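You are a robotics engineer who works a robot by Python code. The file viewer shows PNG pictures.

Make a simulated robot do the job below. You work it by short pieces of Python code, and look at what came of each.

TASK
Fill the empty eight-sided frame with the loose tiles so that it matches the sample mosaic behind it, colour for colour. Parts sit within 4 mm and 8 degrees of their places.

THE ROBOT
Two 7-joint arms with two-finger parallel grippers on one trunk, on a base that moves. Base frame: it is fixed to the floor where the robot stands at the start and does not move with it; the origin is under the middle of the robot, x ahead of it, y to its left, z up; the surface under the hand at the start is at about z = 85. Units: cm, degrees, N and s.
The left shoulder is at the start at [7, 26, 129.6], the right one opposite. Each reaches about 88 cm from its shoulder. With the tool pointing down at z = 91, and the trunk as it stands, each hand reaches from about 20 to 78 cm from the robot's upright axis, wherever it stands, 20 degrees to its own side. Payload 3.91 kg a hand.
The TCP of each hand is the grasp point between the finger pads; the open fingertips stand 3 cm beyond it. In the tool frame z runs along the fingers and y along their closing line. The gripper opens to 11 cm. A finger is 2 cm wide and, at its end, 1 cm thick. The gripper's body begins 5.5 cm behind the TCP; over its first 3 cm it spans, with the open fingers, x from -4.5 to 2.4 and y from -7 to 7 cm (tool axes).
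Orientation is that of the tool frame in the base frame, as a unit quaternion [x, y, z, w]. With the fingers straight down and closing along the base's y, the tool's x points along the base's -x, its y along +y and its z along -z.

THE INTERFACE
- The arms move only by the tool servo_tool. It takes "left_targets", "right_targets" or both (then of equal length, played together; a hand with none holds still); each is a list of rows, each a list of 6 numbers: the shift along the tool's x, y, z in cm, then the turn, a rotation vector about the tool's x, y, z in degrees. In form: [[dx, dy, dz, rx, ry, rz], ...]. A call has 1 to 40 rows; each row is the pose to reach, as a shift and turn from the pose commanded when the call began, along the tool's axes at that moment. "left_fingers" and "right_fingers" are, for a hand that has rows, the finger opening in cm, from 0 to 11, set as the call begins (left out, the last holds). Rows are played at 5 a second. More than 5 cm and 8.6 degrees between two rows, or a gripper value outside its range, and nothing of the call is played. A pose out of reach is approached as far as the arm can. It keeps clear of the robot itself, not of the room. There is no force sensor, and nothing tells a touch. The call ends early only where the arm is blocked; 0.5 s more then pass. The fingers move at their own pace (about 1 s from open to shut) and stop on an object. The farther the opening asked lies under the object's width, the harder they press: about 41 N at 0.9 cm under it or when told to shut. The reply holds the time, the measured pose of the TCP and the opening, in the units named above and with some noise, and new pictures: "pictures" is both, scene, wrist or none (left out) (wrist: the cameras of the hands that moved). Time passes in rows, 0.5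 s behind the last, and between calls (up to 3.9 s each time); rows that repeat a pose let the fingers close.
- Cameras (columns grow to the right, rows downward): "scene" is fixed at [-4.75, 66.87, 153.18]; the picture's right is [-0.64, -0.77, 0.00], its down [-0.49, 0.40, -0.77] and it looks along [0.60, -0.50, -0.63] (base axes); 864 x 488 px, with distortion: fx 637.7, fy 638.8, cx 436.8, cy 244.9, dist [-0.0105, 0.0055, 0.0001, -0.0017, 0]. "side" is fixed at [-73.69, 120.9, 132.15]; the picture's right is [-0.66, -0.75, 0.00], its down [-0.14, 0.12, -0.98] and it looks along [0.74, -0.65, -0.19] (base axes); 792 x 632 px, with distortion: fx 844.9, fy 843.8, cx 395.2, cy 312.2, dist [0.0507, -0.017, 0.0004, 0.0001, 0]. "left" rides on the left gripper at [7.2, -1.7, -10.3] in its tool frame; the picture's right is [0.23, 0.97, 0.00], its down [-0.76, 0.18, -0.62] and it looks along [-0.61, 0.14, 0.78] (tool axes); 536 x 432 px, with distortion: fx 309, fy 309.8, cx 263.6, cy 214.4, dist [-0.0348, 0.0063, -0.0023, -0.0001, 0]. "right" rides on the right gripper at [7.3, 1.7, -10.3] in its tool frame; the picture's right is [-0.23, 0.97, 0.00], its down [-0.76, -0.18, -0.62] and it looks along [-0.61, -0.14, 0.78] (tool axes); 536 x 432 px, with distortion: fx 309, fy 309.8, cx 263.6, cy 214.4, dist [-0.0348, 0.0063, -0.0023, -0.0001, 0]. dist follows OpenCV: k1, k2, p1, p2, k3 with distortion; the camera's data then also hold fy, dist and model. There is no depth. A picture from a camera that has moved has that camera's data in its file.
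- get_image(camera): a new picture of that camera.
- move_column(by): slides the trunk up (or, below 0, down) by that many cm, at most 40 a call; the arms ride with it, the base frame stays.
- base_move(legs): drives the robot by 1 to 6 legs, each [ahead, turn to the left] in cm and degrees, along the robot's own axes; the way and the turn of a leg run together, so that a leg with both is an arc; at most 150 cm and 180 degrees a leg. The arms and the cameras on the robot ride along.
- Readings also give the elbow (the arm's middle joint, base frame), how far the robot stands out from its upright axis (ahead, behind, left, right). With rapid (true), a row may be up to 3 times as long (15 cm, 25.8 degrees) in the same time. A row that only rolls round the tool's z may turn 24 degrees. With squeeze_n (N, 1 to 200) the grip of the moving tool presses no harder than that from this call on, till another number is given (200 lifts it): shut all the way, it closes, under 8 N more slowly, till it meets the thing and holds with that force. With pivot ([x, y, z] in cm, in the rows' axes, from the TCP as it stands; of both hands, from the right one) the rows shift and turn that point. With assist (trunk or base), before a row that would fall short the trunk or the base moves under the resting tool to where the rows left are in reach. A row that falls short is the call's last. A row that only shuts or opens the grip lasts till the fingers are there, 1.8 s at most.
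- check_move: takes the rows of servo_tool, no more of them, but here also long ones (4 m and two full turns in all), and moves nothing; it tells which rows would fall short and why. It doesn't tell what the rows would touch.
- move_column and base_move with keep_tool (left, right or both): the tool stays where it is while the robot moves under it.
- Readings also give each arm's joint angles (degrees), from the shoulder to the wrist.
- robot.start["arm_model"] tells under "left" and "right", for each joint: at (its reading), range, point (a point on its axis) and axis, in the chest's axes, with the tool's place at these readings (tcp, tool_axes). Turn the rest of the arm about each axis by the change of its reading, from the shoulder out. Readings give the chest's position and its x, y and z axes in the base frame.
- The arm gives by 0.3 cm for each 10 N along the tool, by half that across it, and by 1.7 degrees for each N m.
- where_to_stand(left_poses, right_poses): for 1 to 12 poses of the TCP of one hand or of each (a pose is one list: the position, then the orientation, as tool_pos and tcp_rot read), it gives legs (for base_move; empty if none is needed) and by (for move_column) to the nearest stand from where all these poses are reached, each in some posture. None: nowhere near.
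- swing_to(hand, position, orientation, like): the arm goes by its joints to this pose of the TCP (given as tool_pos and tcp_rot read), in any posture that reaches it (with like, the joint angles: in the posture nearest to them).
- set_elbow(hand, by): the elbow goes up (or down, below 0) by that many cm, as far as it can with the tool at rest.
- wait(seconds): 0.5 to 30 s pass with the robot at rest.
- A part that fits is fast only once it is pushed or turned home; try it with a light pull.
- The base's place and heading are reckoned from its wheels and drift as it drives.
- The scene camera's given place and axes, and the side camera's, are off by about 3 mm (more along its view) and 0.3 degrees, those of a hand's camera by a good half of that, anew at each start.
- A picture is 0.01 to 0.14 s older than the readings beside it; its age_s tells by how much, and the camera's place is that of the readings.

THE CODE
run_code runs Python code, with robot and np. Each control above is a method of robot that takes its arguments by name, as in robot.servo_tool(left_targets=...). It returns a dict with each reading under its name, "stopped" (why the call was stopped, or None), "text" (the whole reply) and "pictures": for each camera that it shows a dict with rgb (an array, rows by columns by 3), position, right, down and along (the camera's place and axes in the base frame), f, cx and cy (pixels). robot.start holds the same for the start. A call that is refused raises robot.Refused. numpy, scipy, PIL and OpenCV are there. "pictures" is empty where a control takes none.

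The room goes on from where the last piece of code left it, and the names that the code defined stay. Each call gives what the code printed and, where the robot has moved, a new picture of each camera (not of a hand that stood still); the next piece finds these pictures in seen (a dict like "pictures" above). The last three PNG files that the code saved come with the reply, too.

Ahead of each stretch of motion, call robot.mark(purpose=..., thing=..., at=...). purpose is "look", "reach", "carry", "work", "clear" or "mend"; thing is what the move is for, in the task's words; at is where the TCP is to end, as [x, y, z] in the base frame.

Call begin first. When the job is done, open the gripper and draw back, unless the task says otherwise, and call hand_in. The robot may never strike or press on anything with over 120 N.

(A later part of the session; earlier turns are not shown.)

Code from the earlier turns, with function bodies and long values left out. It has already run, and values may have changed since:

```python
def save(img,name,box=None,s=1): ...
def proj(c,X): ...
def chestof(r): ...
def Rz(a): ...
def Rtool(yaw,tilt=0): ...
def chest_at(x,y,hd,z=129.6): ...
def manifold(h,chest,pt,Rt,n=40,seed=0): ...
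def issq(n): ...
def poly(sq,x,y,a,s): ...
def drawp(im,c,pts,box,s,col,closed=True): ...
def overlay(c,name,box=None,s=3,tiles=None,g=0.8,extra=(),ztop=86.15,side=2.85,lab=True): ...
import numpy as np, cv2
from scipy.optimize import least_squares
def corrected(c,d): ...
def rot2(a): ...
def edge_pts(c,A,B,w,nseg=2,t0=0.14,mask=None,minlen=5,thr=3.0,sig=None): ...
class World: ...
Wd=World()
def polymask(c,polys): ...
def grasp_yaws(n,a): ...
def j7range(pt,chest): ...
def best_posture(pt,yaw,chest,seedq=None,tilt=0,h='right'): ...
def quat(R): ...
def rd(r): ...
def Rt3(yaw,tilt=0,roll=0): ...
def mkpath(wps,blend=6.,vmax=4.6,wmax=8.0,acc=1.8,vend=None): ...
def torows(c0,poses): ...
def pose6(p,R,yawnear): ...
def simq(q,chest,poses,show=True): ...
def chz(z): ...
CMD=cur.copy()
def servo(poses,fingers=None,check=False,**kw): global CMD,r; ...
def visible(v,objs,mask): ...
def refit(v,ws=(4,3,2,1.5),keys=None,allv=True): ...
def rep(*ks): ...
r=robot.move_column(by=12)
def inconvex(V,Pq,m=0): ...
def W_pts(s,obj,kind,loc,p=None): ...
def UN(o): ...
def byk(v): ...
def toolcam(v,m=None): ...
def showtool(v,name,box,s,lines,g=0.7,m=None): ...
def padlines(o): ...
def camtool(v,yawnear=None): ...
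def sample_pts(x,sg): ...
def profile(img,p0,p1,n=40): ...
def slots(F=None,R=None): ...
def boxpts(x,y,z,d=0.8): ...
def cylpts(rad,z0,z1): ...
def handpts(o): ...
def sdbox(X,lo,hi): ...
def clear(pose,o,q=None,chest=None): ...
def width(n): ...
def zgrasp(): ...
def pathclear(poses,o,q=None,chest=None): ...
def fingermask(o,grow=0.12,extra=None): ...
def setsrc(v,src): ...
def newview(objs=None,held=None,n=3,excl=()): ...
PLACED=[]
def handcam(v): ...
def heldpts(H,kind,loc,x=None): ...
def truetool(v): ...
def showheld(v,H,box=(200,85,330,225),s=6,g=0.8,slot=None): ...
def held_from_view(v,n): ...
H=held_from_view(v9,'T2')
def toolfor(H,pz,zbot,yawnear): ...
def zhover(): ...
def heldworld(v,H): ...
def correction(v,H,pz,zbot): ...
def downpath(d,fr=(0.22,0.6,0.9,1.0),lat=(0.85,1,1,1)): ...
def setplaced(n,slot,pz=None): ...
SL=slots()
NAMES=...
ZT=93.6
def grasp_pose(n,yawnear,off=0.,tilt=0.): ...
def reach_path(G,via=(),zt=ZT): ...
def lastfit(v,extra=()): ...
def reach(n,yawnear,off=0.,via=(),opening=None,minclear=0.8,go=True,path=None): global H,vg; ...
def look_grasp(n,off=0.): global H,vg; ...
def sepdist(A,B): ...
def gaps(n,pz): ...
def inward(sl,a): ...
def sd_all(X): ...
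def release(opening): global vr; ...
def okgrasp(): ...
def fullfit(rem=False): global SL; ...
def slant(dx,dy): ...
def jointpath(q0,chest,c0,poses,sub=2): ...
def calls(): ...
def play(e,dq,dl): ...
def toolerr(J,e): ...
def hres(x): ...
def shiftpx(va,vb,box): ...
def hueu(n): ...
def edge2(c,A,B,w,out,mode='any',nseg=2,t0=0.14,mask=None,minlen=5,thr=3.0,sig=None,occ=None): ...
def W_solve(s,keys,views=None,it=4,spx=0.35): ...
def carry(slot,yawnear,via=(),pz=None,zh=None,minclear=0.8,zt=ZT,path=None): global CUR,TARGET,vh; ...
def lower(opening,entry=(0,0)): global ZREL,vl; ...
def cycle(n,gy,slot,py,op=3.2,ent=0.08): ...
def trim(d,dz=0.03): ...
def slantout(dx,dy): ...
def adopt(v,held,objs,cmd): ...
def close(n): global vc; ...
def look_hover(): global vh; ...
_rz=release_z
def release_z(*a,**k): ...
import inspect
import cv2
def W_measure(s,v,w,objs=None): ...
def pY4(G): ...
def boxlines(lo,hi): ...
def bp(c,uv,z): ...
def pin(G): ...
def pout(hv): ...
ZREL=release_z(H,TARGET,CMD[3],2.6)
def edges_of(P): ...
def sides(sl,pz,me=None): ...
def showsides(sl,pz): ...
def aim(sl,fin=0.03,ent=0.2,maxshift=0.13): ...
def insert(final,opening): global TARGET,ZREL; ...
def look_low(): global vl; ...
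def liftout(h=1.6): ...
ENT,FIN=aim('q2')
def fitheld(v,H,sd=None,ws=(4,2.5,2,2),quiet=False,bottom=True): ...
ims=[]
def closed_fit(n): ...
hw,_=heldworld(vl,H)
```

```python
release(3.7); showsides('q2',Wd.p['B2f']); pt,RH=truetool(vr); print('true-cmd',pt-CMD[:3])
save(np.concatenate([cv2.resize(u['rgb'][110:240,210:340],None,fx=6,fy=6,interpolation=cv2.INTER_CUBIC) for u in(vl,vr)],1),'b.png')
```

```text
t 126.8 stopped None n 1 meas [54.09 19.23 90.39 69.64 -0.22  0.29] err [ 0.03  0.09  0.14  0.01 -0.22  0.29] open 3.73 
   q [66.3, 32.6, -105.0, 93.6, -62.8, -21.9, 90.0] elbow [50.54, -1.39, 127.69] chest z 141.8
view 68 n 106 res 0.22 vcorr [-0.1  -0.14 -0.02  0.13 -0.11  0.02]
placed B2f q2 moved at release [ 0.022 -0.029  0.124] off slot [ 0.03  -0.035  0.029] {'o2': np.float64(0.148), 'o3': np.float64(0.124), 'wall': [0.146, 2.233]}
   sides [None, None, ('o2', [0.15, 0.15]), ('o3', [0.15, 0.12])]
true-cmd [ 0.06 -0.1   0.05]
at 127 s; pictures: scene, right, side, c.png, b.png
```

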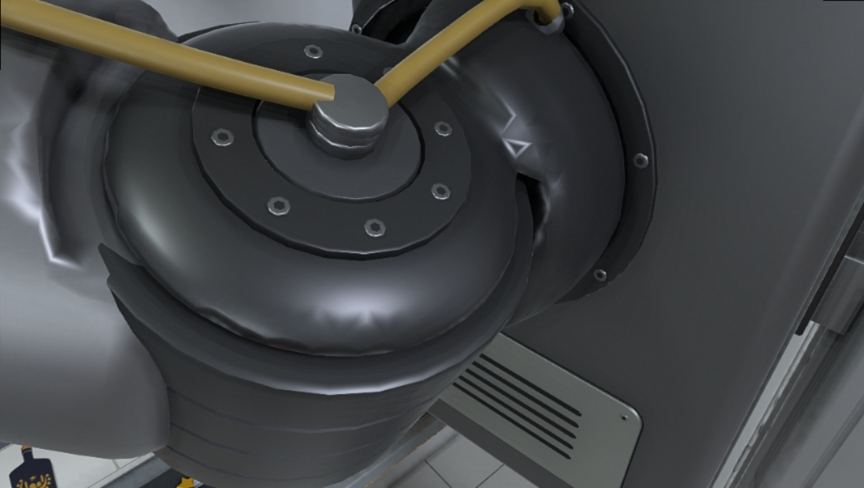

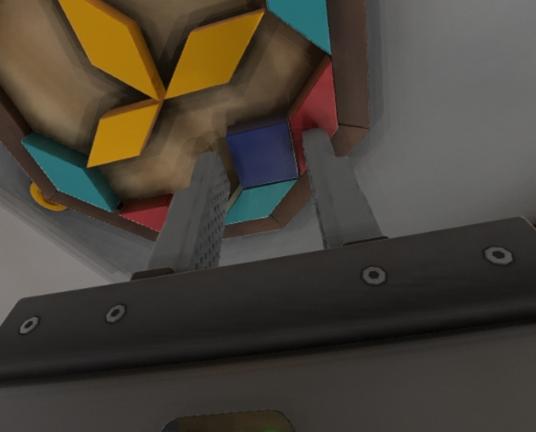

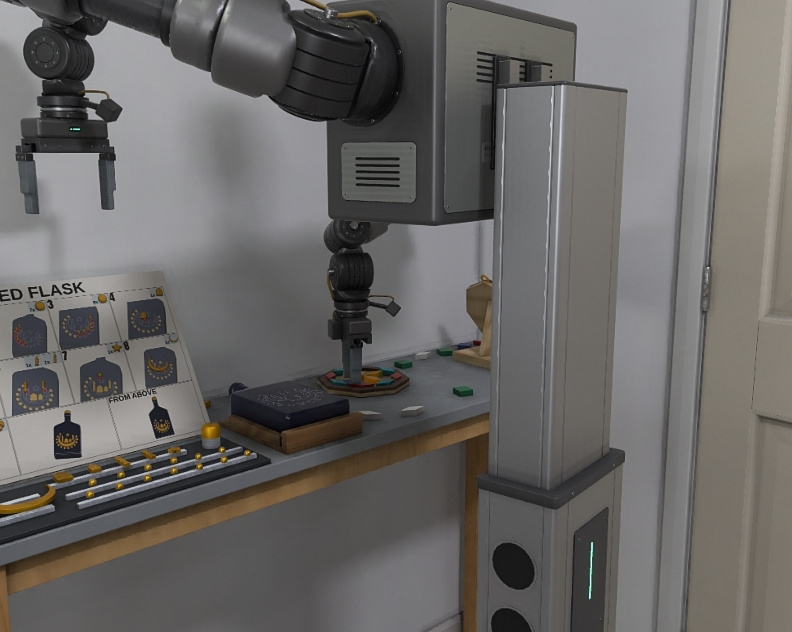

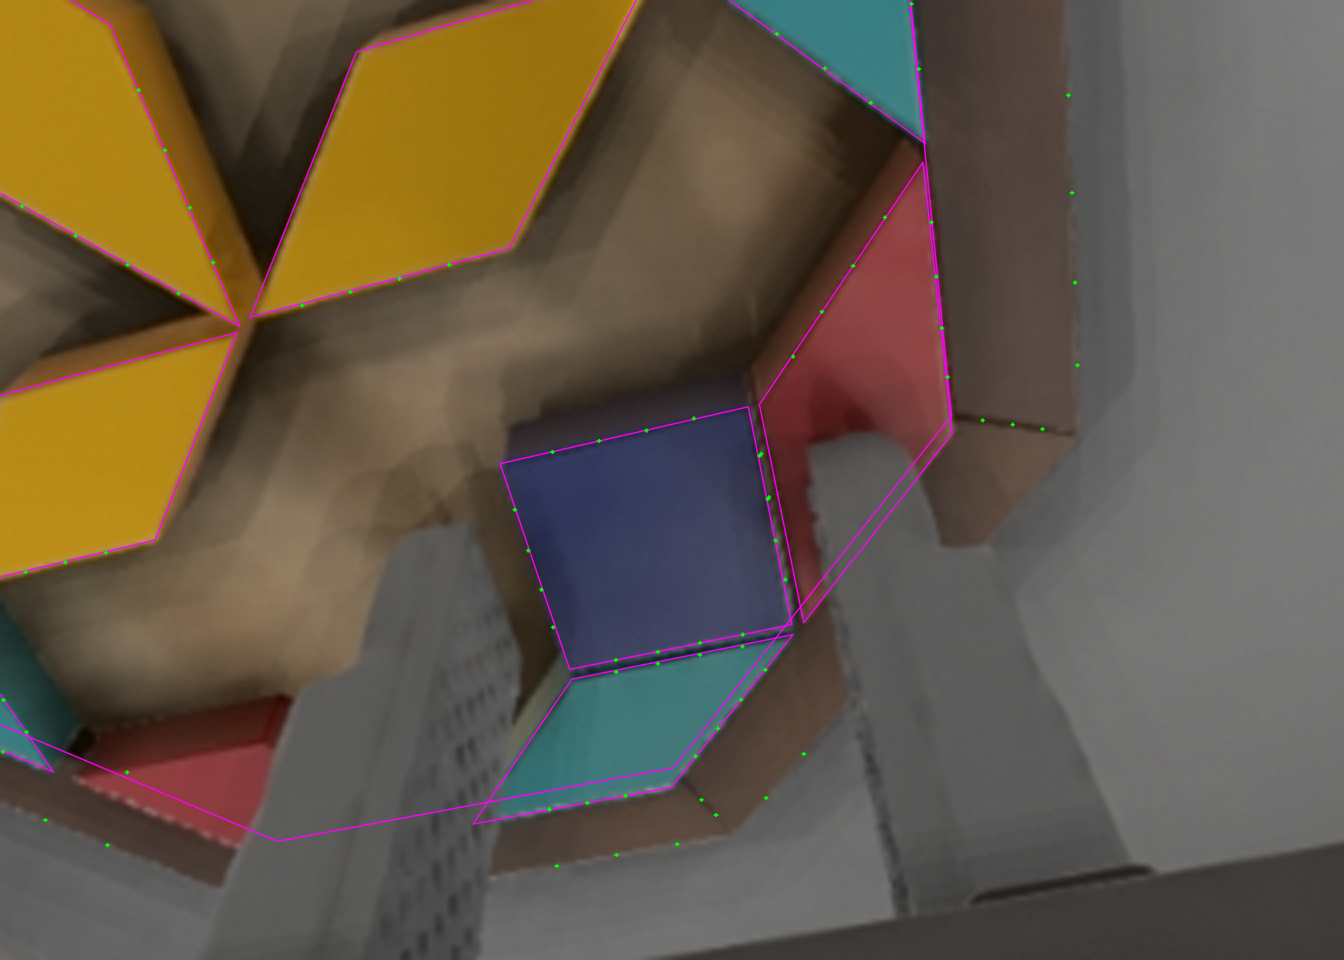

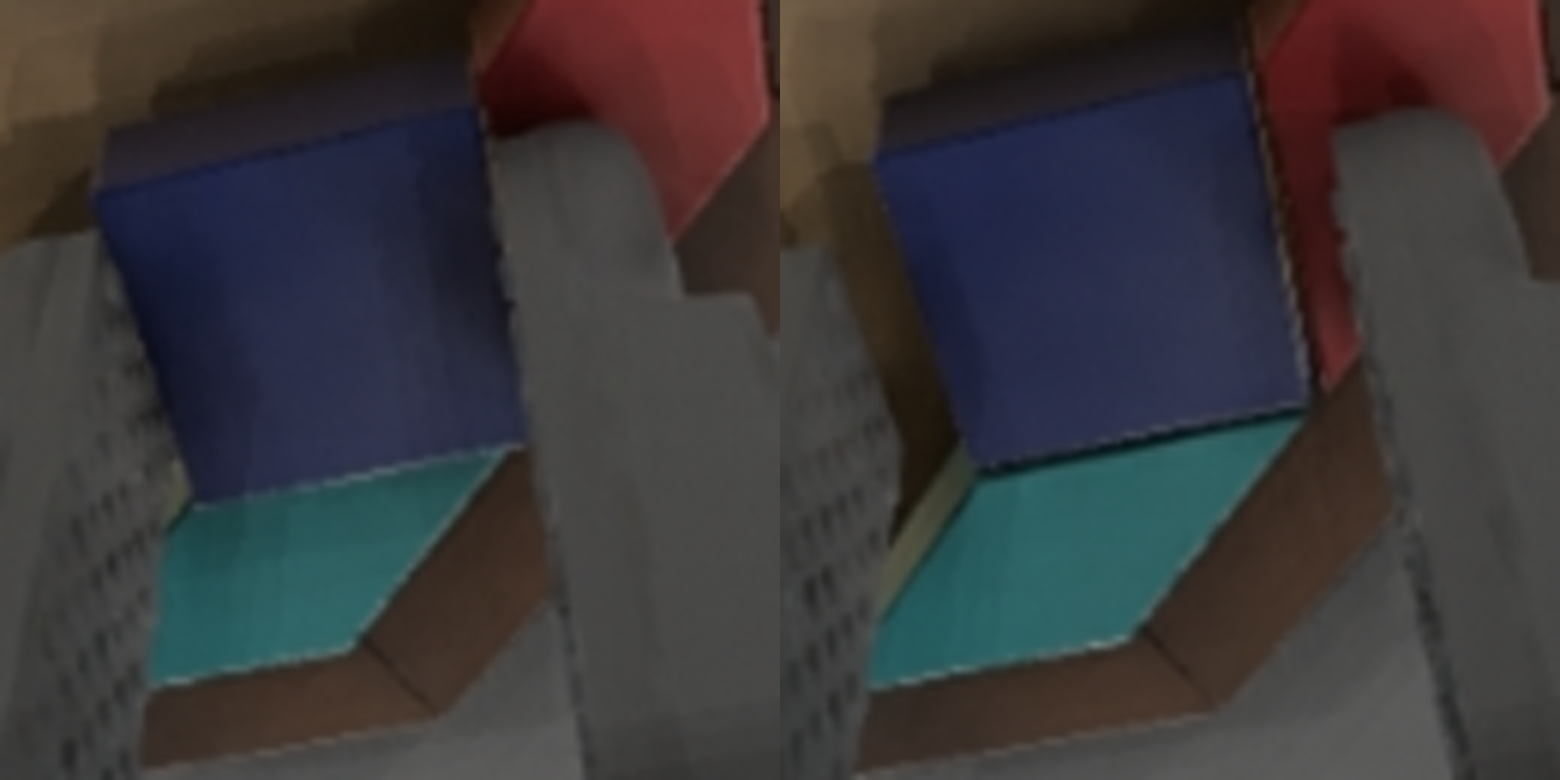

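```python
_rz0=_rz
def release_z(H,pz,yaw,opening): return max(_rz0(H,pz,yaw,opening,margin=0.13),Wd.p['fz'][1]+0.05)
def insert(final,opening):
    global ZREL,TARGET
    entry=TARGET.copy(); TARGET=np.array(final)
    ZREL=release_z(H,TARGET,CMD[3],opening); top=Wd.p['fz'][1]+Wd.p['h'][0]
    dv=correction(vh,H,entry,top); ff=toolfor(H,entry,top,CMD[3])-CMD
    eh=ff-dv; pred=np.r_[np.array([.4,.6,.4])*eh[:3]+np.array([.6,.4,.6])*[-0.01,0.06,0.04],0.7*eh[3],0,0]
    print('drop %.2f'%(ZREL-Wd.p['fz'][1]),'hover err',eh[:4],'pred',pred[:4]); assert np.abs(eh[:3]).max()<0.3
    A=toolfor(H,entry,top,CMD[3])-pred; B=toolfor(H,TARGET,ZREL,CMD[3])-pred; dz=np.array([0,0,1.,0,0,0])
    p=[A+0.22*dz,A+0.02*dz,A-0.2*dz,np.r_[0.3*A[:2]+0.7*B[:2],0.55*(A[2]-0.2)+0.45*B[2],B[3:]],B,B]
    servo(p); assert r['stopped'] is None
    d=look_low(); hw,_=heldworld(vl,H); showsides(CUR,hw[[0,1,3]]); return d
def fetch(n,gy,slot,py,**k):
    global ENT,FIN
    reach(n,gy,**k); assert okgrasp()
    close(n); bring(slot,py)
def bring(slot,py,**k):
    global ENT,FIN
    ENT,FIN=aim(slot,fin=0.0,ent=0.2,maxshift=0.15); carry(slot,py,pz=ENT,**k); hw,_=heldworld(vh,H); showsides(slot,hw[[0,1,3]]); showsides(slot,ENT)
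HBIAS=np.array([0,0.06,0.04,0.1,0,0])
fetch('G1',75,'q5',115)
```

```text
rows 11 clear 8.9 arm_backwall @0 margins [101.  56.  36.  18.  18.  76.  77.] ikerr 0.00 qend [  53.   59. -111.  119.  -48.  -39.   74.]
t 129.5 stopped None n 11 meas [38.04  4.08 88.92 74.47 -0.2   0.3 ] err [ 0.03  0.11  0.02 -0.21 -0.2   0.3 ] open 4.02 
   q [52.4, 59.4, -109.4, 118.9, -47.8, -39.8, 73.8] elbow [39.47, -17.34, 127.93] chest z 141.88
view 69 n 20 res 0.63 vcorr [-0.01 -0.01  0.04 -0.04 -0.03 -0.01]
true-cmd [ 0.06  0.12 -0.  ]
tile in hand before closing [-0.086  0.072 -2.627] angle 0.31 tilt [0.32 0.19]
depth 0.37 OK
t 130.0 stopped None n 1 meas [38.06  4.07 88.9  74.47 -0.2   0.3 ] err [ 0.05  0.1   0.   -0.21 -0.2   0.3 ] open 2.85 
   q [52.4, 59.4, -109.4, 118.8, -47.8, -39.8, 73.8] elbow [39.47, -17.34, 127.93] chest z 141.88
settle while closing [0. 0. 0.] n 0 ['F'] read dz -0.02
size says 0.03
mu [-0.086  0.012 -2.606  0.     0.     0.192]
held [-0.07   0.012 -2.654  0.254 -0.013  0.248] n 24 rms 0.40
rows 14 clear 9.2 arm_backwall @10 margins [100.  68.  38.  20.  22.  76.  93.] ikerr 0.00 qend [  67.   45. -107.   97.  -58.  -19.   35.]
t 133.1 stopped None n 14 meas [ 54.45   9.53  91.22 114.34   0.     0.  ] err [-0.02 -0.09 -0.    0.12  0.    0.  ] open 2.86 
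   q [68.5, 45.2, -108.3, 97.3, -58.0, -19.0, 36.0] elbow [47.57, -9.03, 130.24] chest z 141.79
view 71 n 86 res 0.19 vcorr [-0.01  0.07 -0.01 -0.01 -0.25  0.17]
held [-0.08   0.012 -2.586  0.376 -0.02   0.243] n 24 rms 0.65
in-hand change [-0.011  0.     0.068  0.122]
true-cmd [ 0.03 -0.02  0.05]
tile [ 54.533   9.516  87.521 114.372] tilt [-0.2   0.21] -> d [-0.044  0.093 -1.518  0.201]
   sides [('o5', [0.18, 0.17]), ('o6', [0.1, 0.09]), ('s6', [0.17, 0.18]), None]
   sides [('s6', [0.17, 0.19]), None, ('o5', [0.17, 0.17]), ('o6', [0.2, 0.2])]
at 133 s; pictures: scene, right, side, a.png, b.png
```

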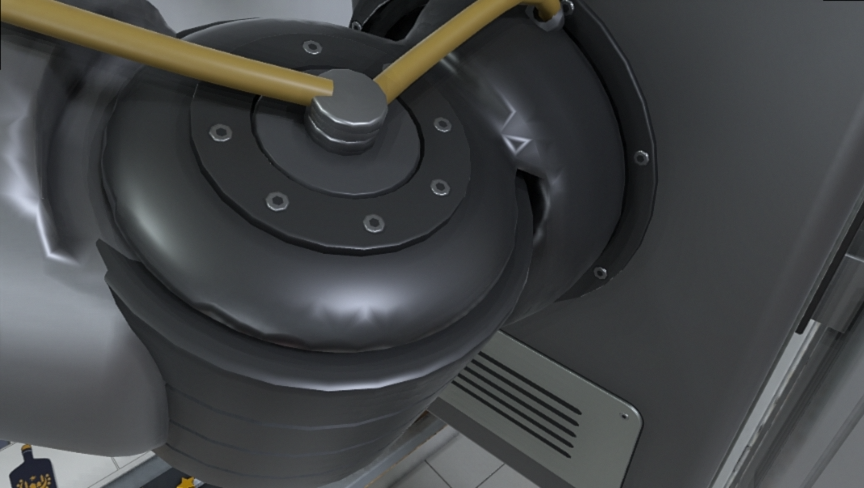

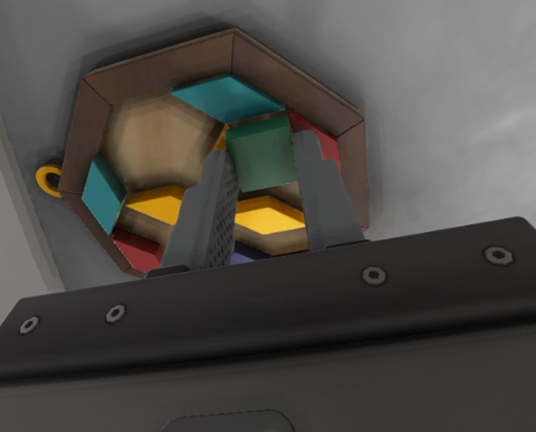

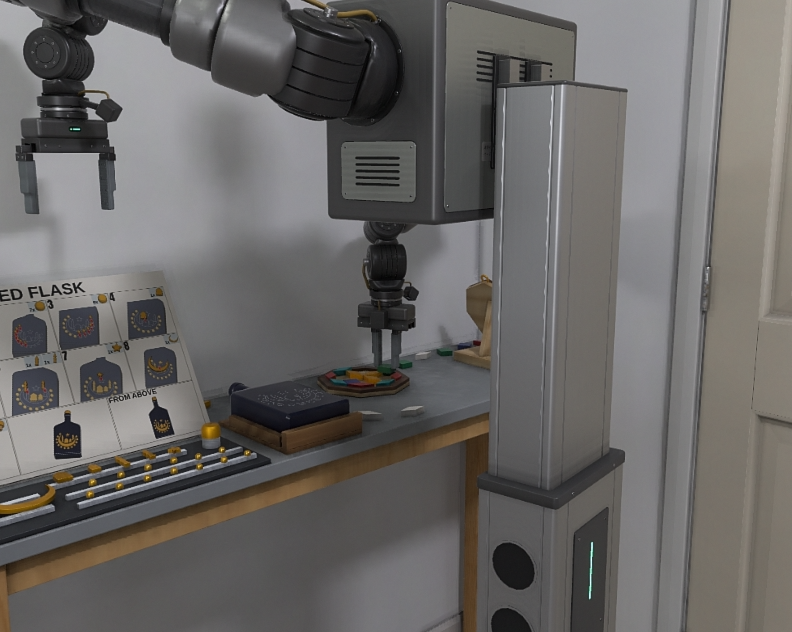

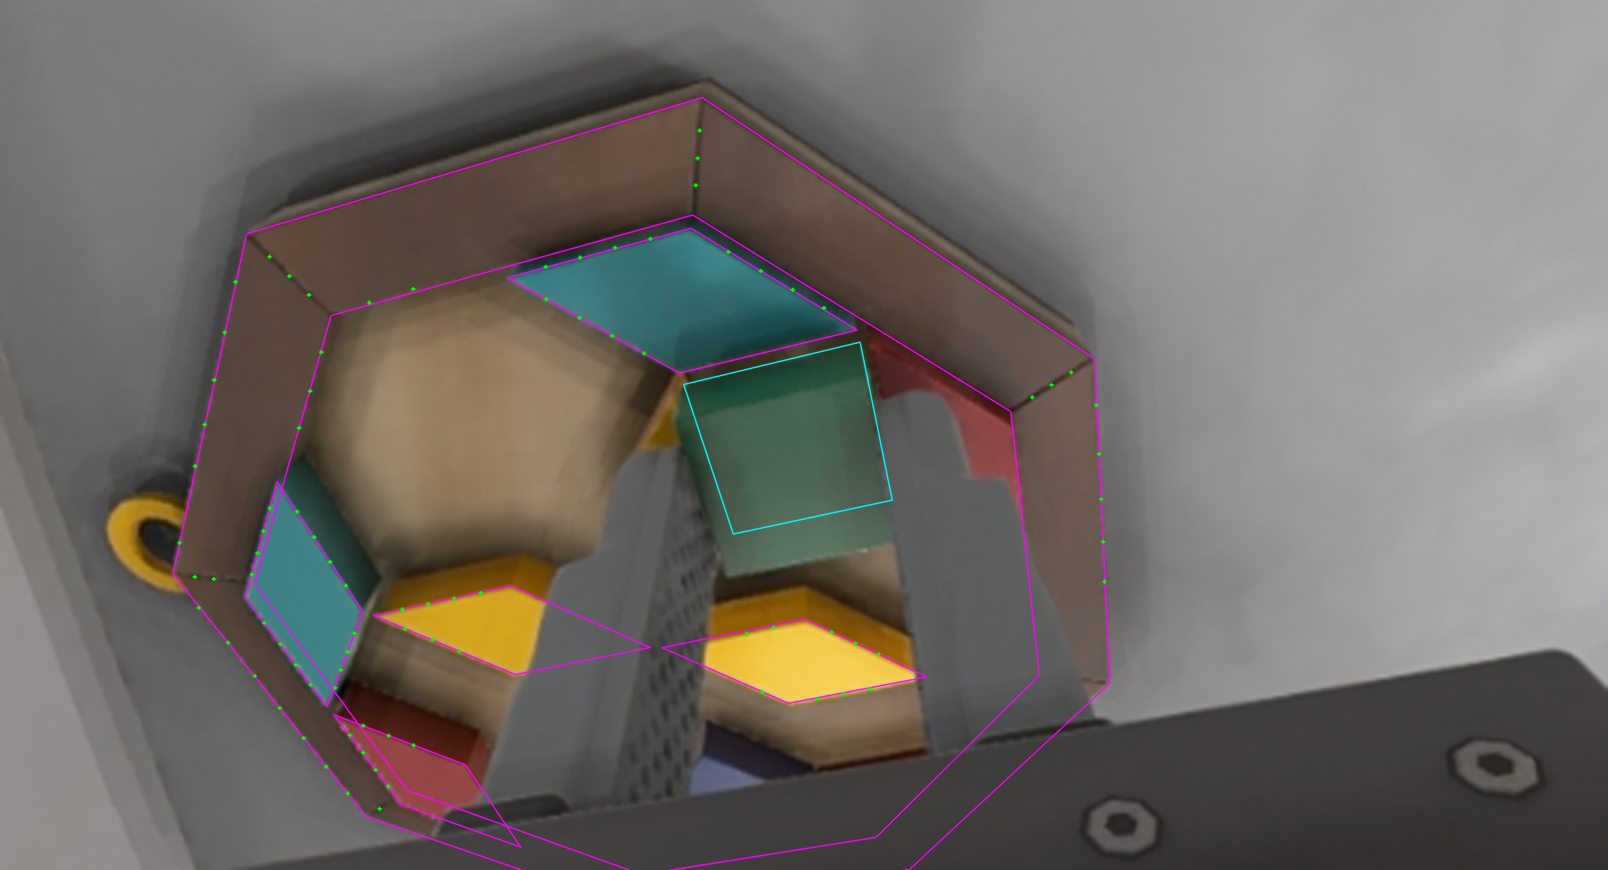

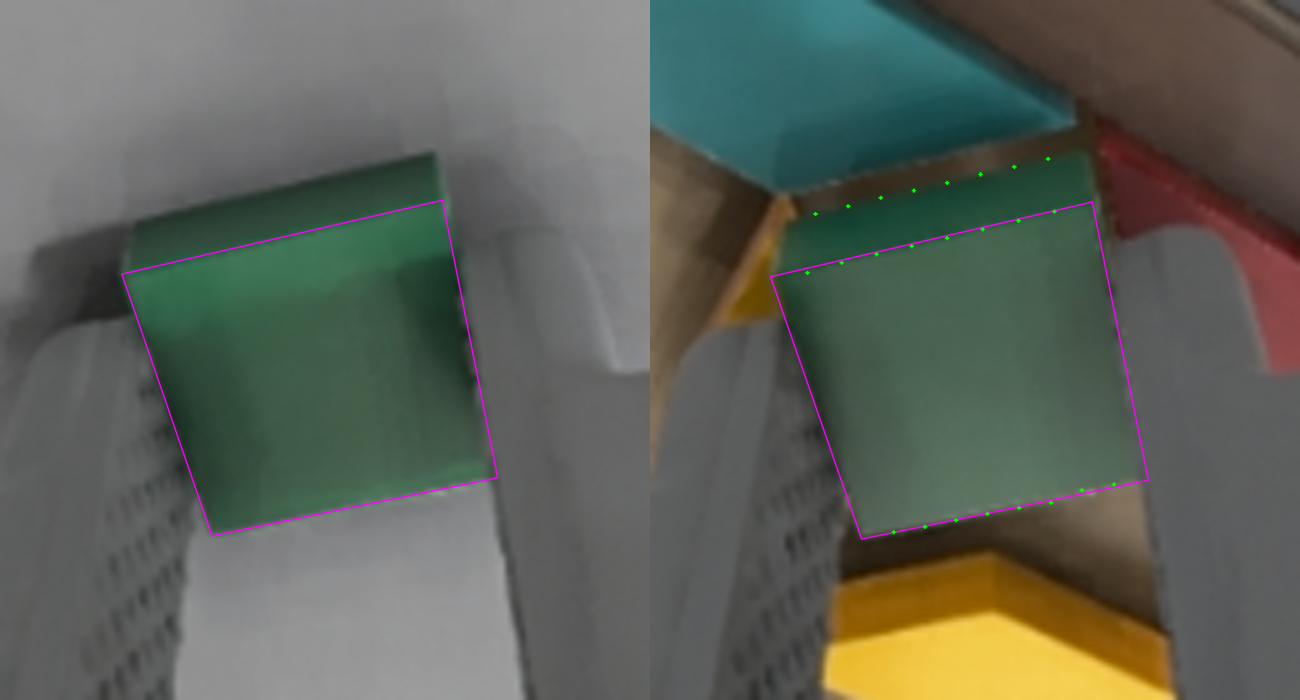

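```python
d=insert(FIN,3.7)
```

```text
tile [ 54.533   9.516  87.521 114.372] tilt [-0.2   0.21] -> d [-0.044  0.093 -0.391  0.201]
drop 0.51 hover err [ 0.04 -0.03  0.05 -0.16] pred [ 0.01  0.01  0.04 -0.11]
t 135.1 stopped None n 6 meas [ 54.52   9.65  90.12 114.34  -0.06   0.1 ] err [-0.02  0.16 -0.1  -0.03 -0.06  0.1 ] open 2.86 
   q [67.2, 44.8, -108.4, 95.6, -56.4, -19.2, 34.6] elbow [47.74, -8.81, 129.58] chest z 141.79
view 72 n 77 res 0.32 vcorr [ 0.06 -0.02 -0.12  0.14 -0.24  0.15]
true-cmd [-0.01  0.04 -0.03]
in-hand vs hover [ 0.008 -0.    -0.08  -0.168  0.016  0.011]
tile [ 54.572   9.45   86.438 114.338] tilt [-0.32  0.3 ] -> d [ 0.001 -0.023  0.075  0.235]
   sides [('o5', [0.19, 0.17]), ('o6', [0.03, 0.02]), ('s6', [0.17, 0.17]), None]
at 135 s; pictures: scene, right, side, a.png, b.png
```

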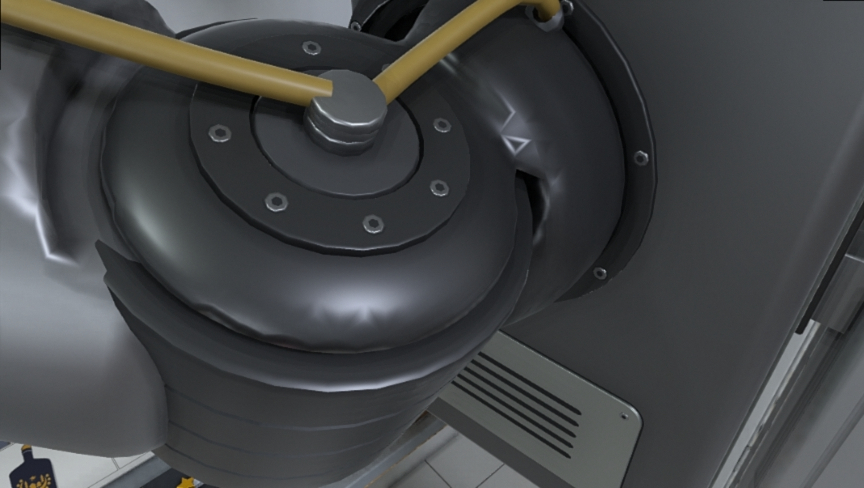

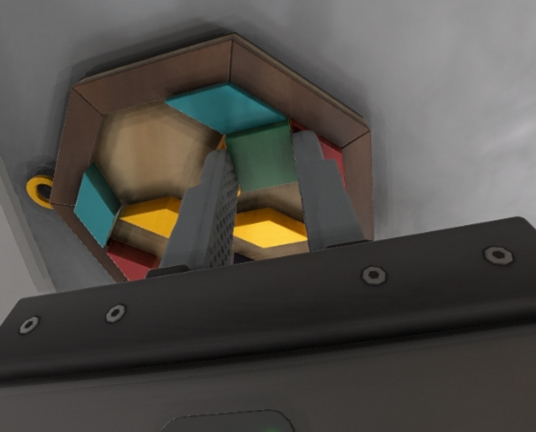

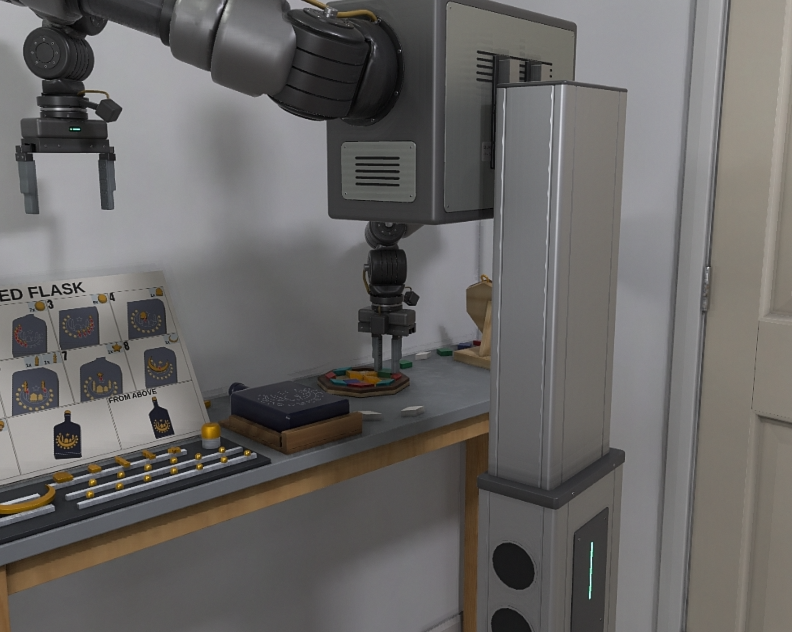

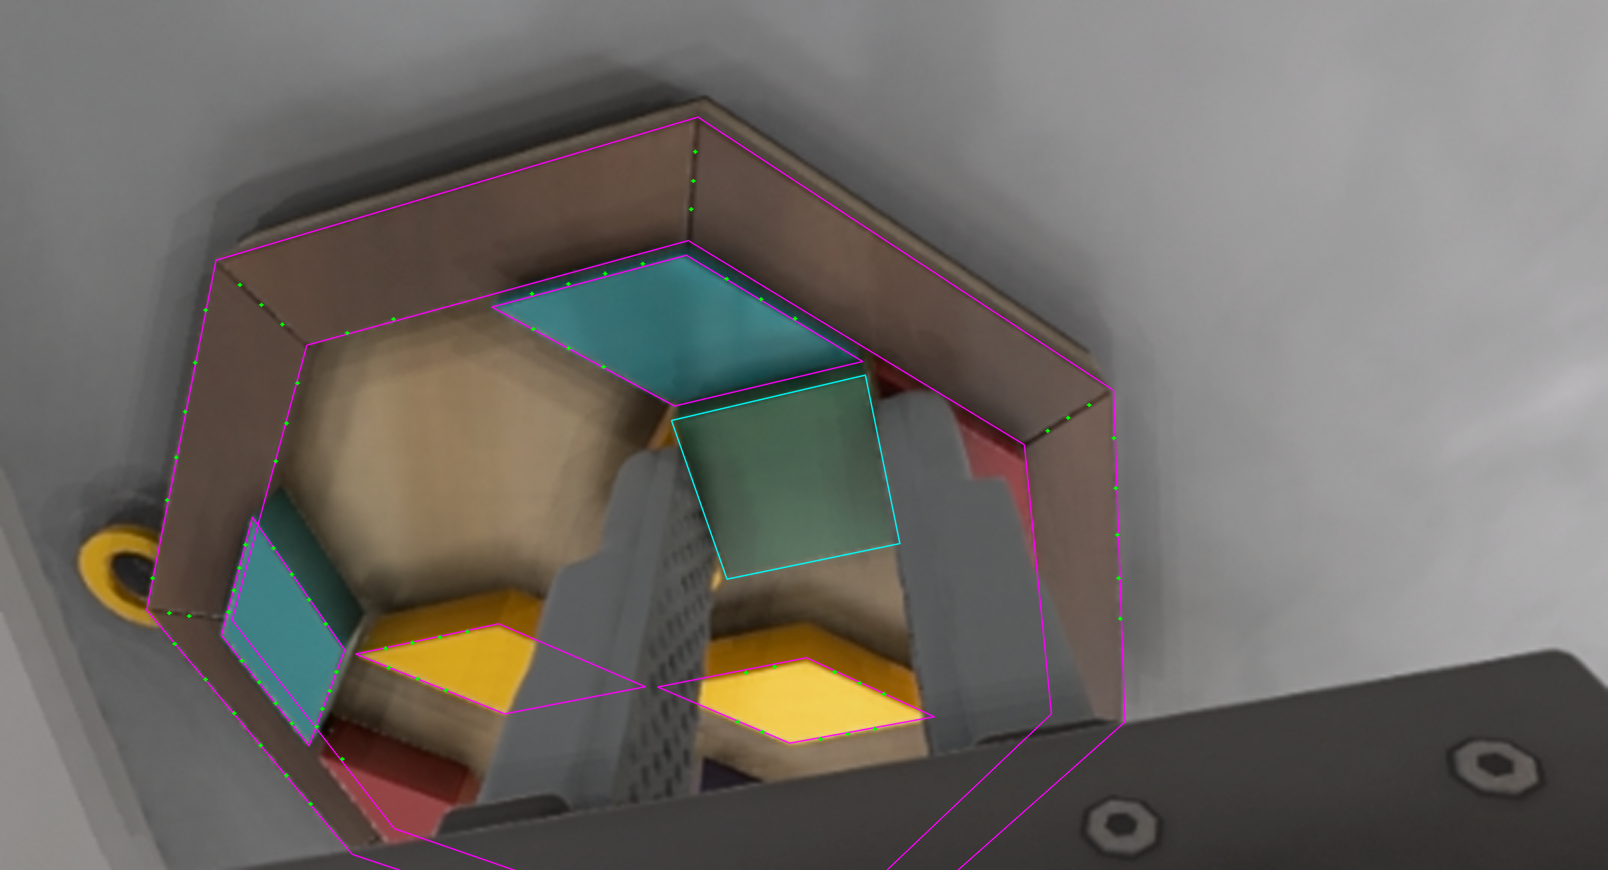

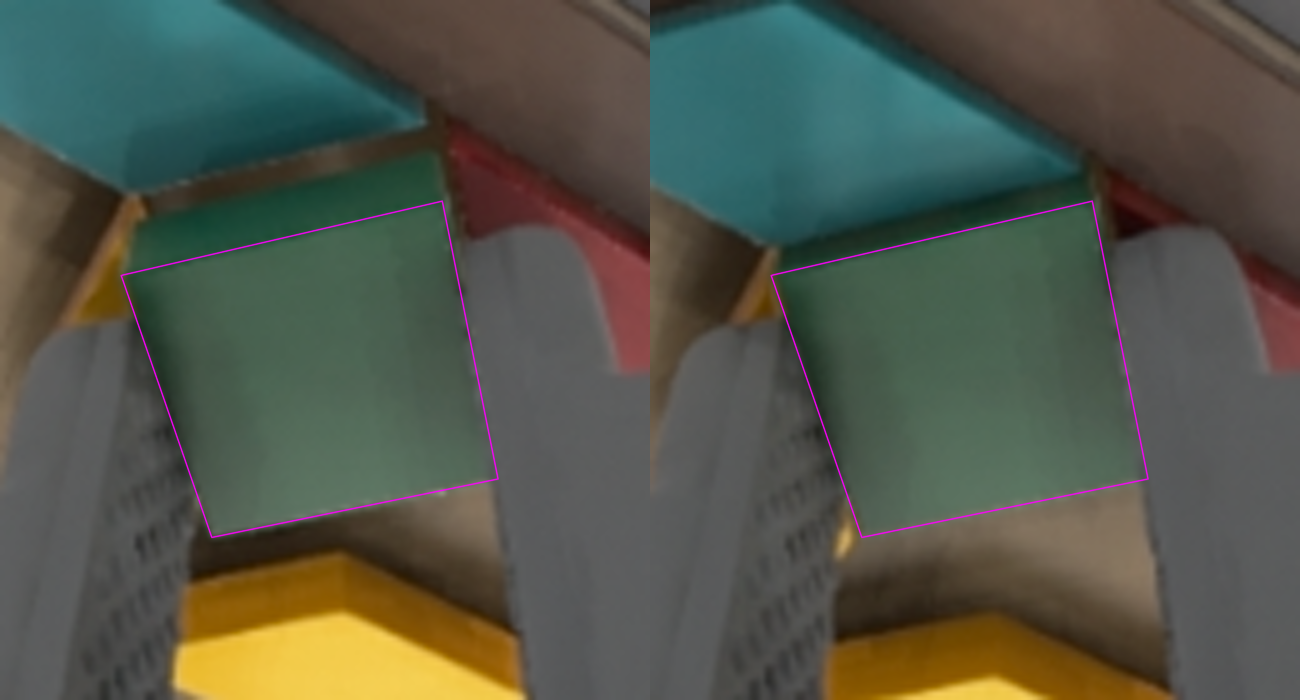

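```python
def release(opening,dz=0.0):
    global vr
    hw,_=heldworld(vl,H)
    robot.mark(purpose='clear',thing=NAMES[H['n'][0]],at=(CMD[:3]+[0,0,4]).round(1).tolist())
    servo([CMD+[0,0,dz,0,0,0]],fingers=opening)
    pz=hw[[0,1,3]].copy(); per=90 if issq(H['n']) else 180; pz[2]+=per*np.round((TARGET[2]-pz[2])/per)
    setplaced(H['n'],CUR,pz); nf=H['n']+'f'
    vr=newview(); refit(vr,ws=(3,2,1.5),keys=['v_%d'%vr['id'],nf],allv=False)
    print('placed',nf,CUR,'moved at release',np.array2string(Wd.p[nf]-pz,precision=3),'off slot',np.array2string(Wd.p[nf]-SL[CUR][1],precision=3)); showsides(CUR,Wd.p[nf])
    Wd.show(vr,'c.png',(100,20,436,260),4)
release(3.6,0.06)
for n,y in(('B3',16),('B3',106),('G4',3),('G4',93)):
    g=grasp_pose(n,y); print(n,g,clear(g,4.05))
```

```text
t 136.1 stopped None n 1 meas [ 54.48   9.62  90.35 114.34  -0.06   0.1 ] err [-0.06  0.13  0.07 -0.03 -0.06  0.1 ] open 3.65 
   q [67.3, 45.0, -108.4, 95.7, -56.5, -19.2, 34.6] elbow [47.81, -9.25, 129.67] chest z 141.79
view 73 n 88 res 0.56 vcorr [ 0.03 -0.13 -0.03  0.18 -0.12  0.14]
placed G1f q5 moved at release [-0.04   0.04   1.152] off slot [ 0.033 -0.016  0.731]
   sides [('s6', [0.16, 0.22]), None, ('o5', [0.14, 0.18]), ('o6', [0.05, 0.1])]
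B3 [ 37.59 -26.7   88.93  15.74   0.     0.  ] (np.float64(2.1175356451646645), 'sample')
B3 [ 37.59 -26.7   88.93 105.74   0.     0.  ] (np.float64(0.15007157369655744), 'rightwall')
G4 [ 37.07 -18.61  88.93   2.45   0.     0.  ] (np.float64(0.25107946582460805), 'sample')
G4 [ 37.07 -18.61  88.93  92.45   0.     0.  ] (np.float64(-0.7166101132398495), 'sample')
at 136 s; pictures: scene, right, side, c.png
```

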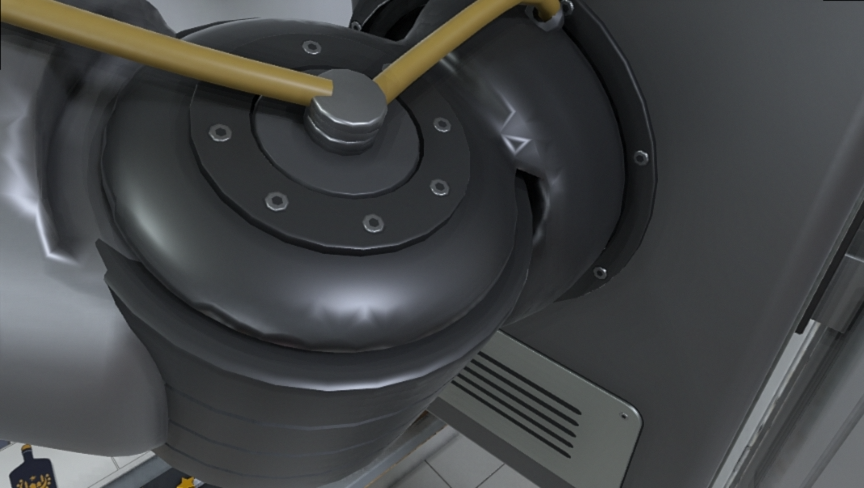

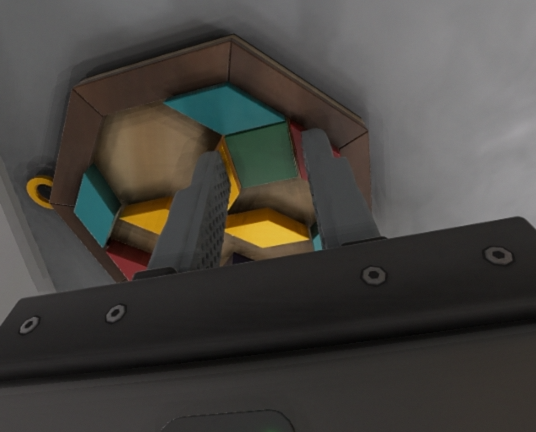

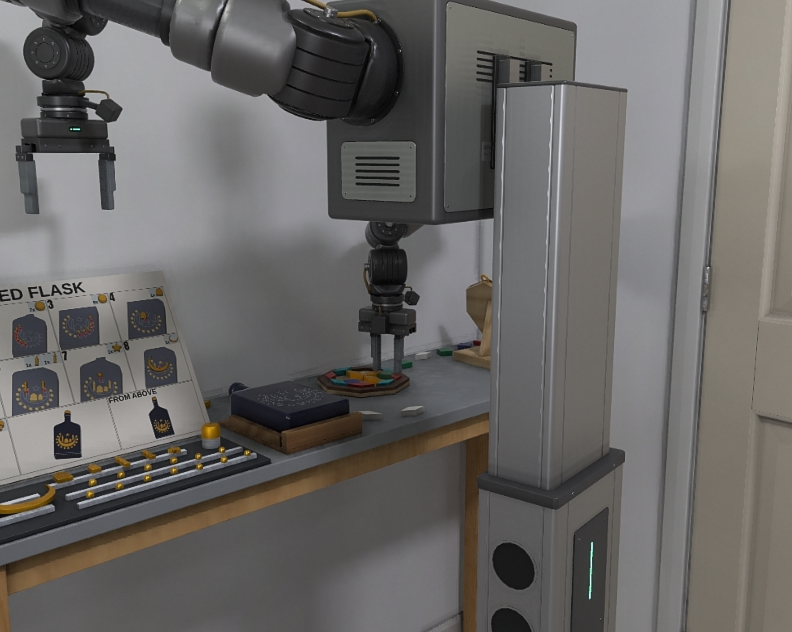

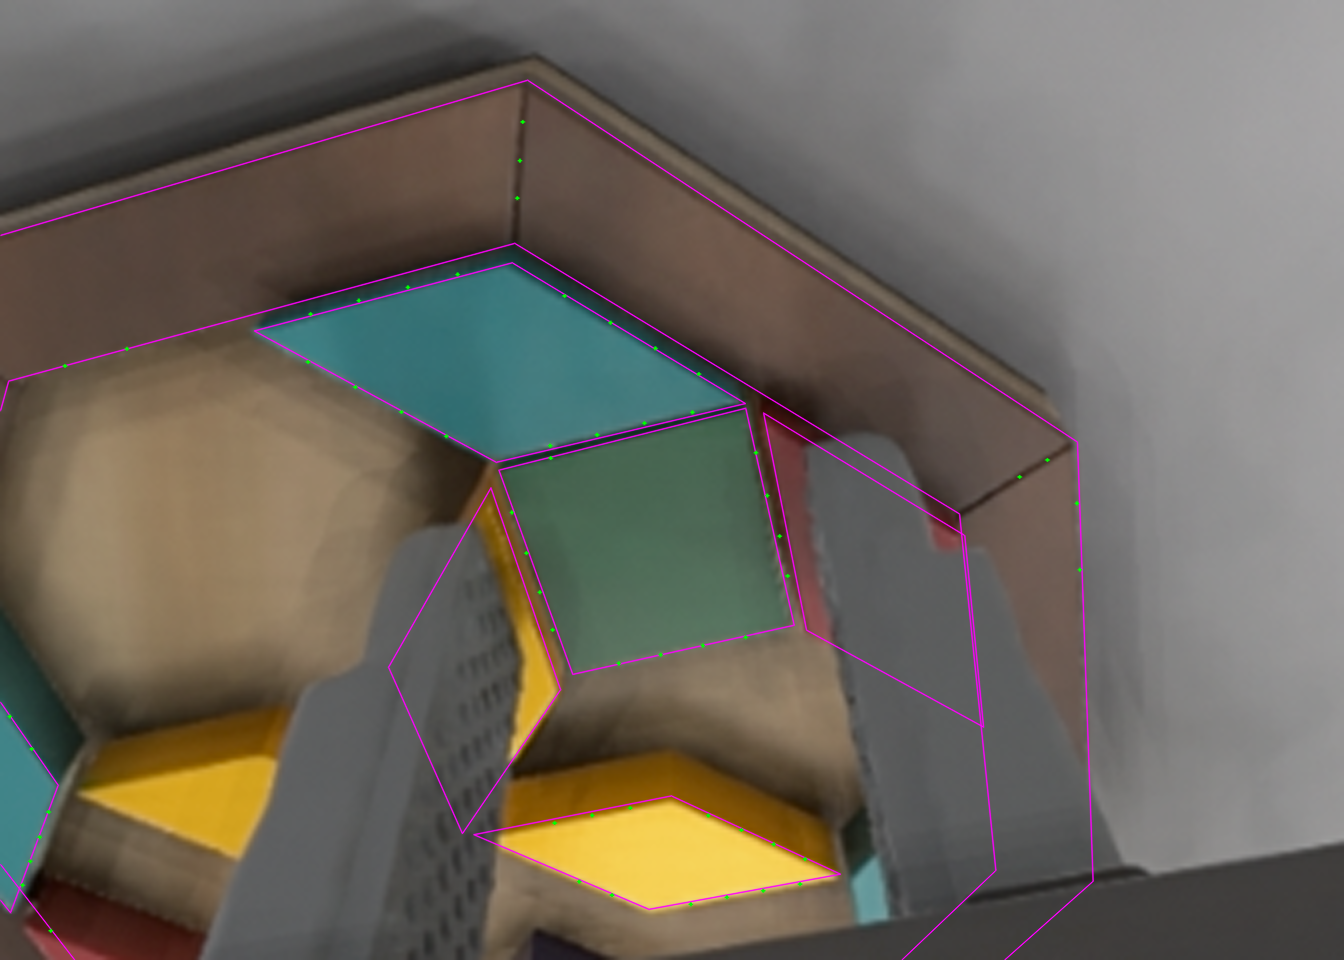

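```python
src=inspect.getsource(W_measure).replace("""                if 'f' in o:
                    if front and""","""                if 'f' in o:
                    mid=((Pt[i]+Pt[j])/2+0.6*nrm)[None,:2]
                    if not s.filled and any(inconvex(Q[:,:2],mid,0.0).any() for o2,Q in prs.items() if o2!=o): continue
                    if front and""")
assert 's.filled' in src
import linecache
def redef(src,name='<redef%d>'):
    fn=name%len(linecache.cache); linecache.cache[fn]=(len(src),None,src.splitlines(True),fn); exec(compile(src,fn,'exec'),globals())
redef(src); type(Wd).measure=W_measure; Wd.filled=False
_nv=newview
def newview(*a,**k):
    v=_nv(*a,**k); v['present']=list(PLACED); return v
def reborn(o,keep,sd=(0.08,0.08,1.5)):
    """the tile may have been nudged: forget what older pictures said of it"""
    for u in Wd.views:
        if u['id']>=keep: continue
        if o in u['objs']:
            u.setdefault('present',[x for x in u['objs'] if 'f' in x]); u['objs'].remove(o)
        m=Wd.meas.get(u['id'],{})
        for k in [k for k in m if k[0]==o]: del m[k]
    Wd.set(o,Wd.p[o].copy(),list(sd))
def objres(v):
    for (o,k),a in Wd.meas[v['id']].items():
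        rr=((proj(Wd.cam(v),Wd.pts(o,k,a[:,:2]))-a[:,2:4])*a[:,4:6]).sum(1); print('  ',o,k,rr.round(1))
for u in Wd.views[-6:]:
    if u['objs']: u['present']=[o for o in PLACED if o!='G1f' or u is vr]
refit(vr,ws=(2,1.5,1.5),keys=['v_%d'%vr['id'],'G1f'],allv=False); objres(vr); objres(vl); showsides('q5',Wd.p['G1f'])
```

```text
view 73 n 74 res 0.26 vcorr [ 0.08 -0.12 -0.    0.24 -0.32  0.17]
   T4f t [-0.1  0.   0.1  0.1 -0.4 -0.4 -0.1  0.1 -0.7 -0.8 -0.8 -0.6]
   T1f t [-0.1  0.2  0.1  0.2  0.2  0.   0.1  0.2  0.1  0.1  0.2  0.3  0.1  0.1  0.1  0.2]
   Y2f t [ 0.1  0.1  0.2  0.4  0.7  0.7  0.8 -0.2 -0.1 -0.3 -0.2 -0.2 -0.3]
   G1f t [-0.  -0.   0.1 -0.1]
   F ot [-0.   0.3  0.3  0.4  0.3  0.4  0.9  0.9  0.   0.  -0.   0.1 -0.2 -0.1]
   F mi [ 0.3  0.2  0.1  0.2 -0.1 -0.   0.   0.6  0.6  0.6]
   F it [-0.3 -0.2  0.5  0.4  0.3]
   T4f t [ 0.1  0.1  0.2 -0.6 -0.2 -0.2 -1.  -1.  -0.8 -0.8]
   T1f t [-0.1  0.1 -0.1  0.   0.2  0.2  0.1  0.1  0.1  0.1  0.2  0.3  0.1  0.2  0.1  0.2]
   Y3f t [-0.1  0.1  0.   0.4  0.3  0.2  0.2]
   Y2f t [ 0.2  0.3  0.4  0.9  1.  -0.2 -0.1 -0.5 -0.4 -0.4]
   F it [ 0.6 -0.6 -0.3  0.4  0.4  0.3]
   F ot [-0.   0.3  0.3  0.2  0.3  0.4  0.5  0.5  0.5  0.5  0.5 -0.   0.  -0.1 -0.  -0.2 -0.1]
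   F mi [ 0.3  0.1 -0.1  0.1  0.1 -0.1 -0.1  0.   0.5  0.5  0.5]
   sides [('s6', [0.16, 0.17]), None, ('o5', [0.18, 0.18]), ('o6', [0.07, 0.06])]
at 136 s; pictures: none, as the robot has not moved
```

```python
def pB3(G): return mkpath([CMD,np.r_[CMD[:2],ZT,CMD[3:]],[34.8,-12,ZT,G[3]+8,0,0],[35.0,-25.2,ZT-1.0,G[3],0,0],G+[-0.15,0,1.7,0,0,0],G],blend=[2.6,6,2.5,1.0],acc=1.7,vend=0.7)
p=reach('B3',16,go=False,path=pB3)
q=np.array(r['right_joint angles']); ch=chestof(r); Q=simq(q,ch,p,False)
for a,b in zip(p,Q): print(a[:4].round(1),b[:7].round(0),clear(a,4.05,b[:7],ch))
```

```text
rows 20 clear 2.2 sample @19 margins [100.  55.  33.  25.  24.  88.  79.] ikerr 0.00 qend [  48.   85. -114.   87.  -24.   -0.   88.]
[ 54.5   9.5  91.2 114.4] [  68.   46. -108.   97.  -58.  -19.   35.] (np.float64(9.223269090244603), 'arm_backwall')
[ 54.    8.9  93.4 111.8] [  70.   48. -107.  101.  -60.  -19.   40.] (np.float64(9.723689126205375), 'arm_backwall')
[ 52.4   7.2  93.6 104.6] [  69.   51. -107.  105.  -60.  -21.   47.] (np.float64(11.20115028953143), 'arm_backwall')
[50.7  5.3 93.6 96.7] [  68.   55. -107.  108.  -60.  -22.   53.] (np.float64(9.472669356370314), 'sample')
[49.   3.4 93.6 88.8] [  66.   59. -107.  110.  -59.  -24.   59.] (np.float64(8.063680593645048), 'sample')
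[47.2  1.5 93.6 80.8] [  65.   62. -106.  113.  -57.  -25.   65.] (np.float64(8.263884782700918), 'sample')
[45.5 -0.3 93.6 72.9] [  63.   66. -106.  114.  -55.  -26.   70.] (np.float64(8.673035881415439), 'sample')
[43.8 -2.2 93.6 65. ] [  62.   69. -107.  116.  -53.  -27.   75.] (np.float64(8.14307058951244), 'sample')
[42.1 -4.1 93.6 57.1] [  60.   73. -107.  117.  -50.  -27.   80.] (np.float64(6.95665466299741), 'arm_rightwall')
[40.4 -6.  93.6 49.2] [  58.   77. -107.  118.  -47.  -27.   84.] (np.float64(5.450511312302983), 'sample')
[38.6 -7.8 93.6 41.3] [  56.   80. -108.  119.  -44.  -27.   88.] (np.float64(4.79866768614472), 'arm_rightwall')
[36.9 -9.7 93.6 33.4] [  54.   84. -109.  119.  -40.  -27.   91.] (np.float64(3.97634809436064), 'arm_rightwall')
[ 35.4 -12.8  93.5  25.5] [  52.   87. -110.  117.  -35.  -24.   93.] (np.float64(3.176554630680167), 'arm_rightwall')
[ 34.9 -17.2  93.2  20.6] [  51.   91. -111.  111.  -31.  -18.   91.] (np.float64(2.672961712097001), 'arm_rightwall')
[ 34.9 -21.1  92.9  18.2] [  50.   92. -112.  105.  -29.  -12.   89.] (np.float64(2.4907682307629475), 'arm_rightwall')
[ 35.1 -24.2  92.6  16.4] [  50.   92. -112.   99.  -28.   -7.   87.] (np.float64(2.4542835283837636), 'arm_rightwall')
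[ 36.3 -26.   91.6  15.7] [  49.   90. -113.   94.  -27.   -3.   87.] (np.float64(2.69897749282943), 'arm_rightwall')
[ 37.4 -26.7  90.4  15.7] [  49.   88. -113.   90.  -26.   -1.   87.] (np.float64(2.615726975021164), 'sample')
[ 37.6 -26.8  89.3  15.7] [  48.   86. -114.   88.  -24.   -0.   87.] (np.float64(2.278022216748348), 'sample')
[ 37.6 -26.8  88.9  15.7] [  48.   85. -114.   87.  -24.   -0.   88.] (np.float64(2.153917690403345), 'sample')
at 136 s; pictures: none, as the robot has not moved
```

```python
reach('B3',16,path=pB3,minclear=1.8); assert okgrasp()
close('B3')
def pout(hv): return mkpath([CMD,CMD+[-0.15,0,1.7,0,0,0],np.r_[34.8,-24.8,92.6,CMD[3:]],[34.6,-11,ZT,CMD[3]+20,0,0],np.r_[hv[:2],ZT+0.5,hv[3:]],hv],blend=[1.0,2.5,6,1.2],acc=1.7,vend=0.4)
bring('q4',160,path=pout,minclear=1.8)
```

```text
rows 20 clear 2.2 sample @19 margins [100.  55.  33.  25.  24.  88.  79.] ikerr 0.00 qend [  48.   85. -114.   87.  -24.   -0.   88.]
t 140.4 stopped None n 20 meas [ 37.62 -26.84  88.95  15.63  -0.02  -0.11] err [ 0.01 -0.08  0.05 -0.06 -0.02 -0.11] open 4.02 
   q [43.9, 85.9, -109.4, 87.2, -24.6, -0.4, 87.2] elbow [27.44, -26.27, 136.86] chest z 141.7
view 74 n 42 res 0.34 vcorr [ 0.03  0.08 -0.03 -0.03  0.13 -0.03]
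true-cmd [ 0.06 -0.01  0.13]
tile in hand before closing [-0.065  0.084 -2.757] angle -0.45 tilt [-0.15  0.07]
depth 0.24 OK
t 141.2 stopped None n 1 meas [ 37.57 -26.79  88.91  15.63  -0.02  -0.11] err [-0.04 -0.03  0.01 -0.06 -0.02 -0.11] open 2.85 
   q [43.8, 85.9, -109.4, 87.3, -24.5, -0.5, 87.3] elbow [27.44, -26.27, 136.86] chest z 141.69
settle while closing [-0.092 -0.014  0.04 ] n 24 ['G4', 'F'] read dz -0.04
mu [ 0.028  0.012 -2.798  0.     0.     0.067]
held [ 0.017  0.012 -2.789  0.059 -0.006  0.053] n 24 rms 0.70
rows 27 clear 2.3 sample @0 margins [102.  54.  38.  23.  18.  85.  85.] ikerr 0.00 qend [  65.   44. -104.  102.  -62.  -24.   -4.]
t 147.1 stopped None n 27 meas [ 51.63  12.15  91.47 159.61   0.23   0.04] err [-0.08  0.04  0.11 -0.03  0.23  0.04] open 2.85 
   q [67.6, 43.4, -108.7, 102.6, -59.2, -23.0, -2.7] elbow [48.11, -8.1, 129.58] chest z 141.79
view 76 n 96 res 0.21 vcorr [ 0.13 -0.18  0.01 -0.1  -0.18  0.15]
held [-0.002  0.012 -2.767  0.106 -0.005  0.016] n 24 rms 0.55
in-hand change [-0.019  0.     0.021  0.046]
true-cmd [-0.03 -0.1   0.01]
tile [ 51.676  12.001  87.459 159.444] tilt [-0.15 -0.05] -> d [ 0.014  0.16  -1.456  0.35 ]
   sides [('o5', [-0.03, -0.03]), None, ('s4', [0.3, 0.27]), ('o4', [0.25, 0.23])]
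   sides [None, ('s4', [0.13, 0.12]), ('o4', [0.2, 0.2]), ('o5', [0.12, 0.13])]
at 147 s; pictures: scene, right, side, a.png, b.png
```

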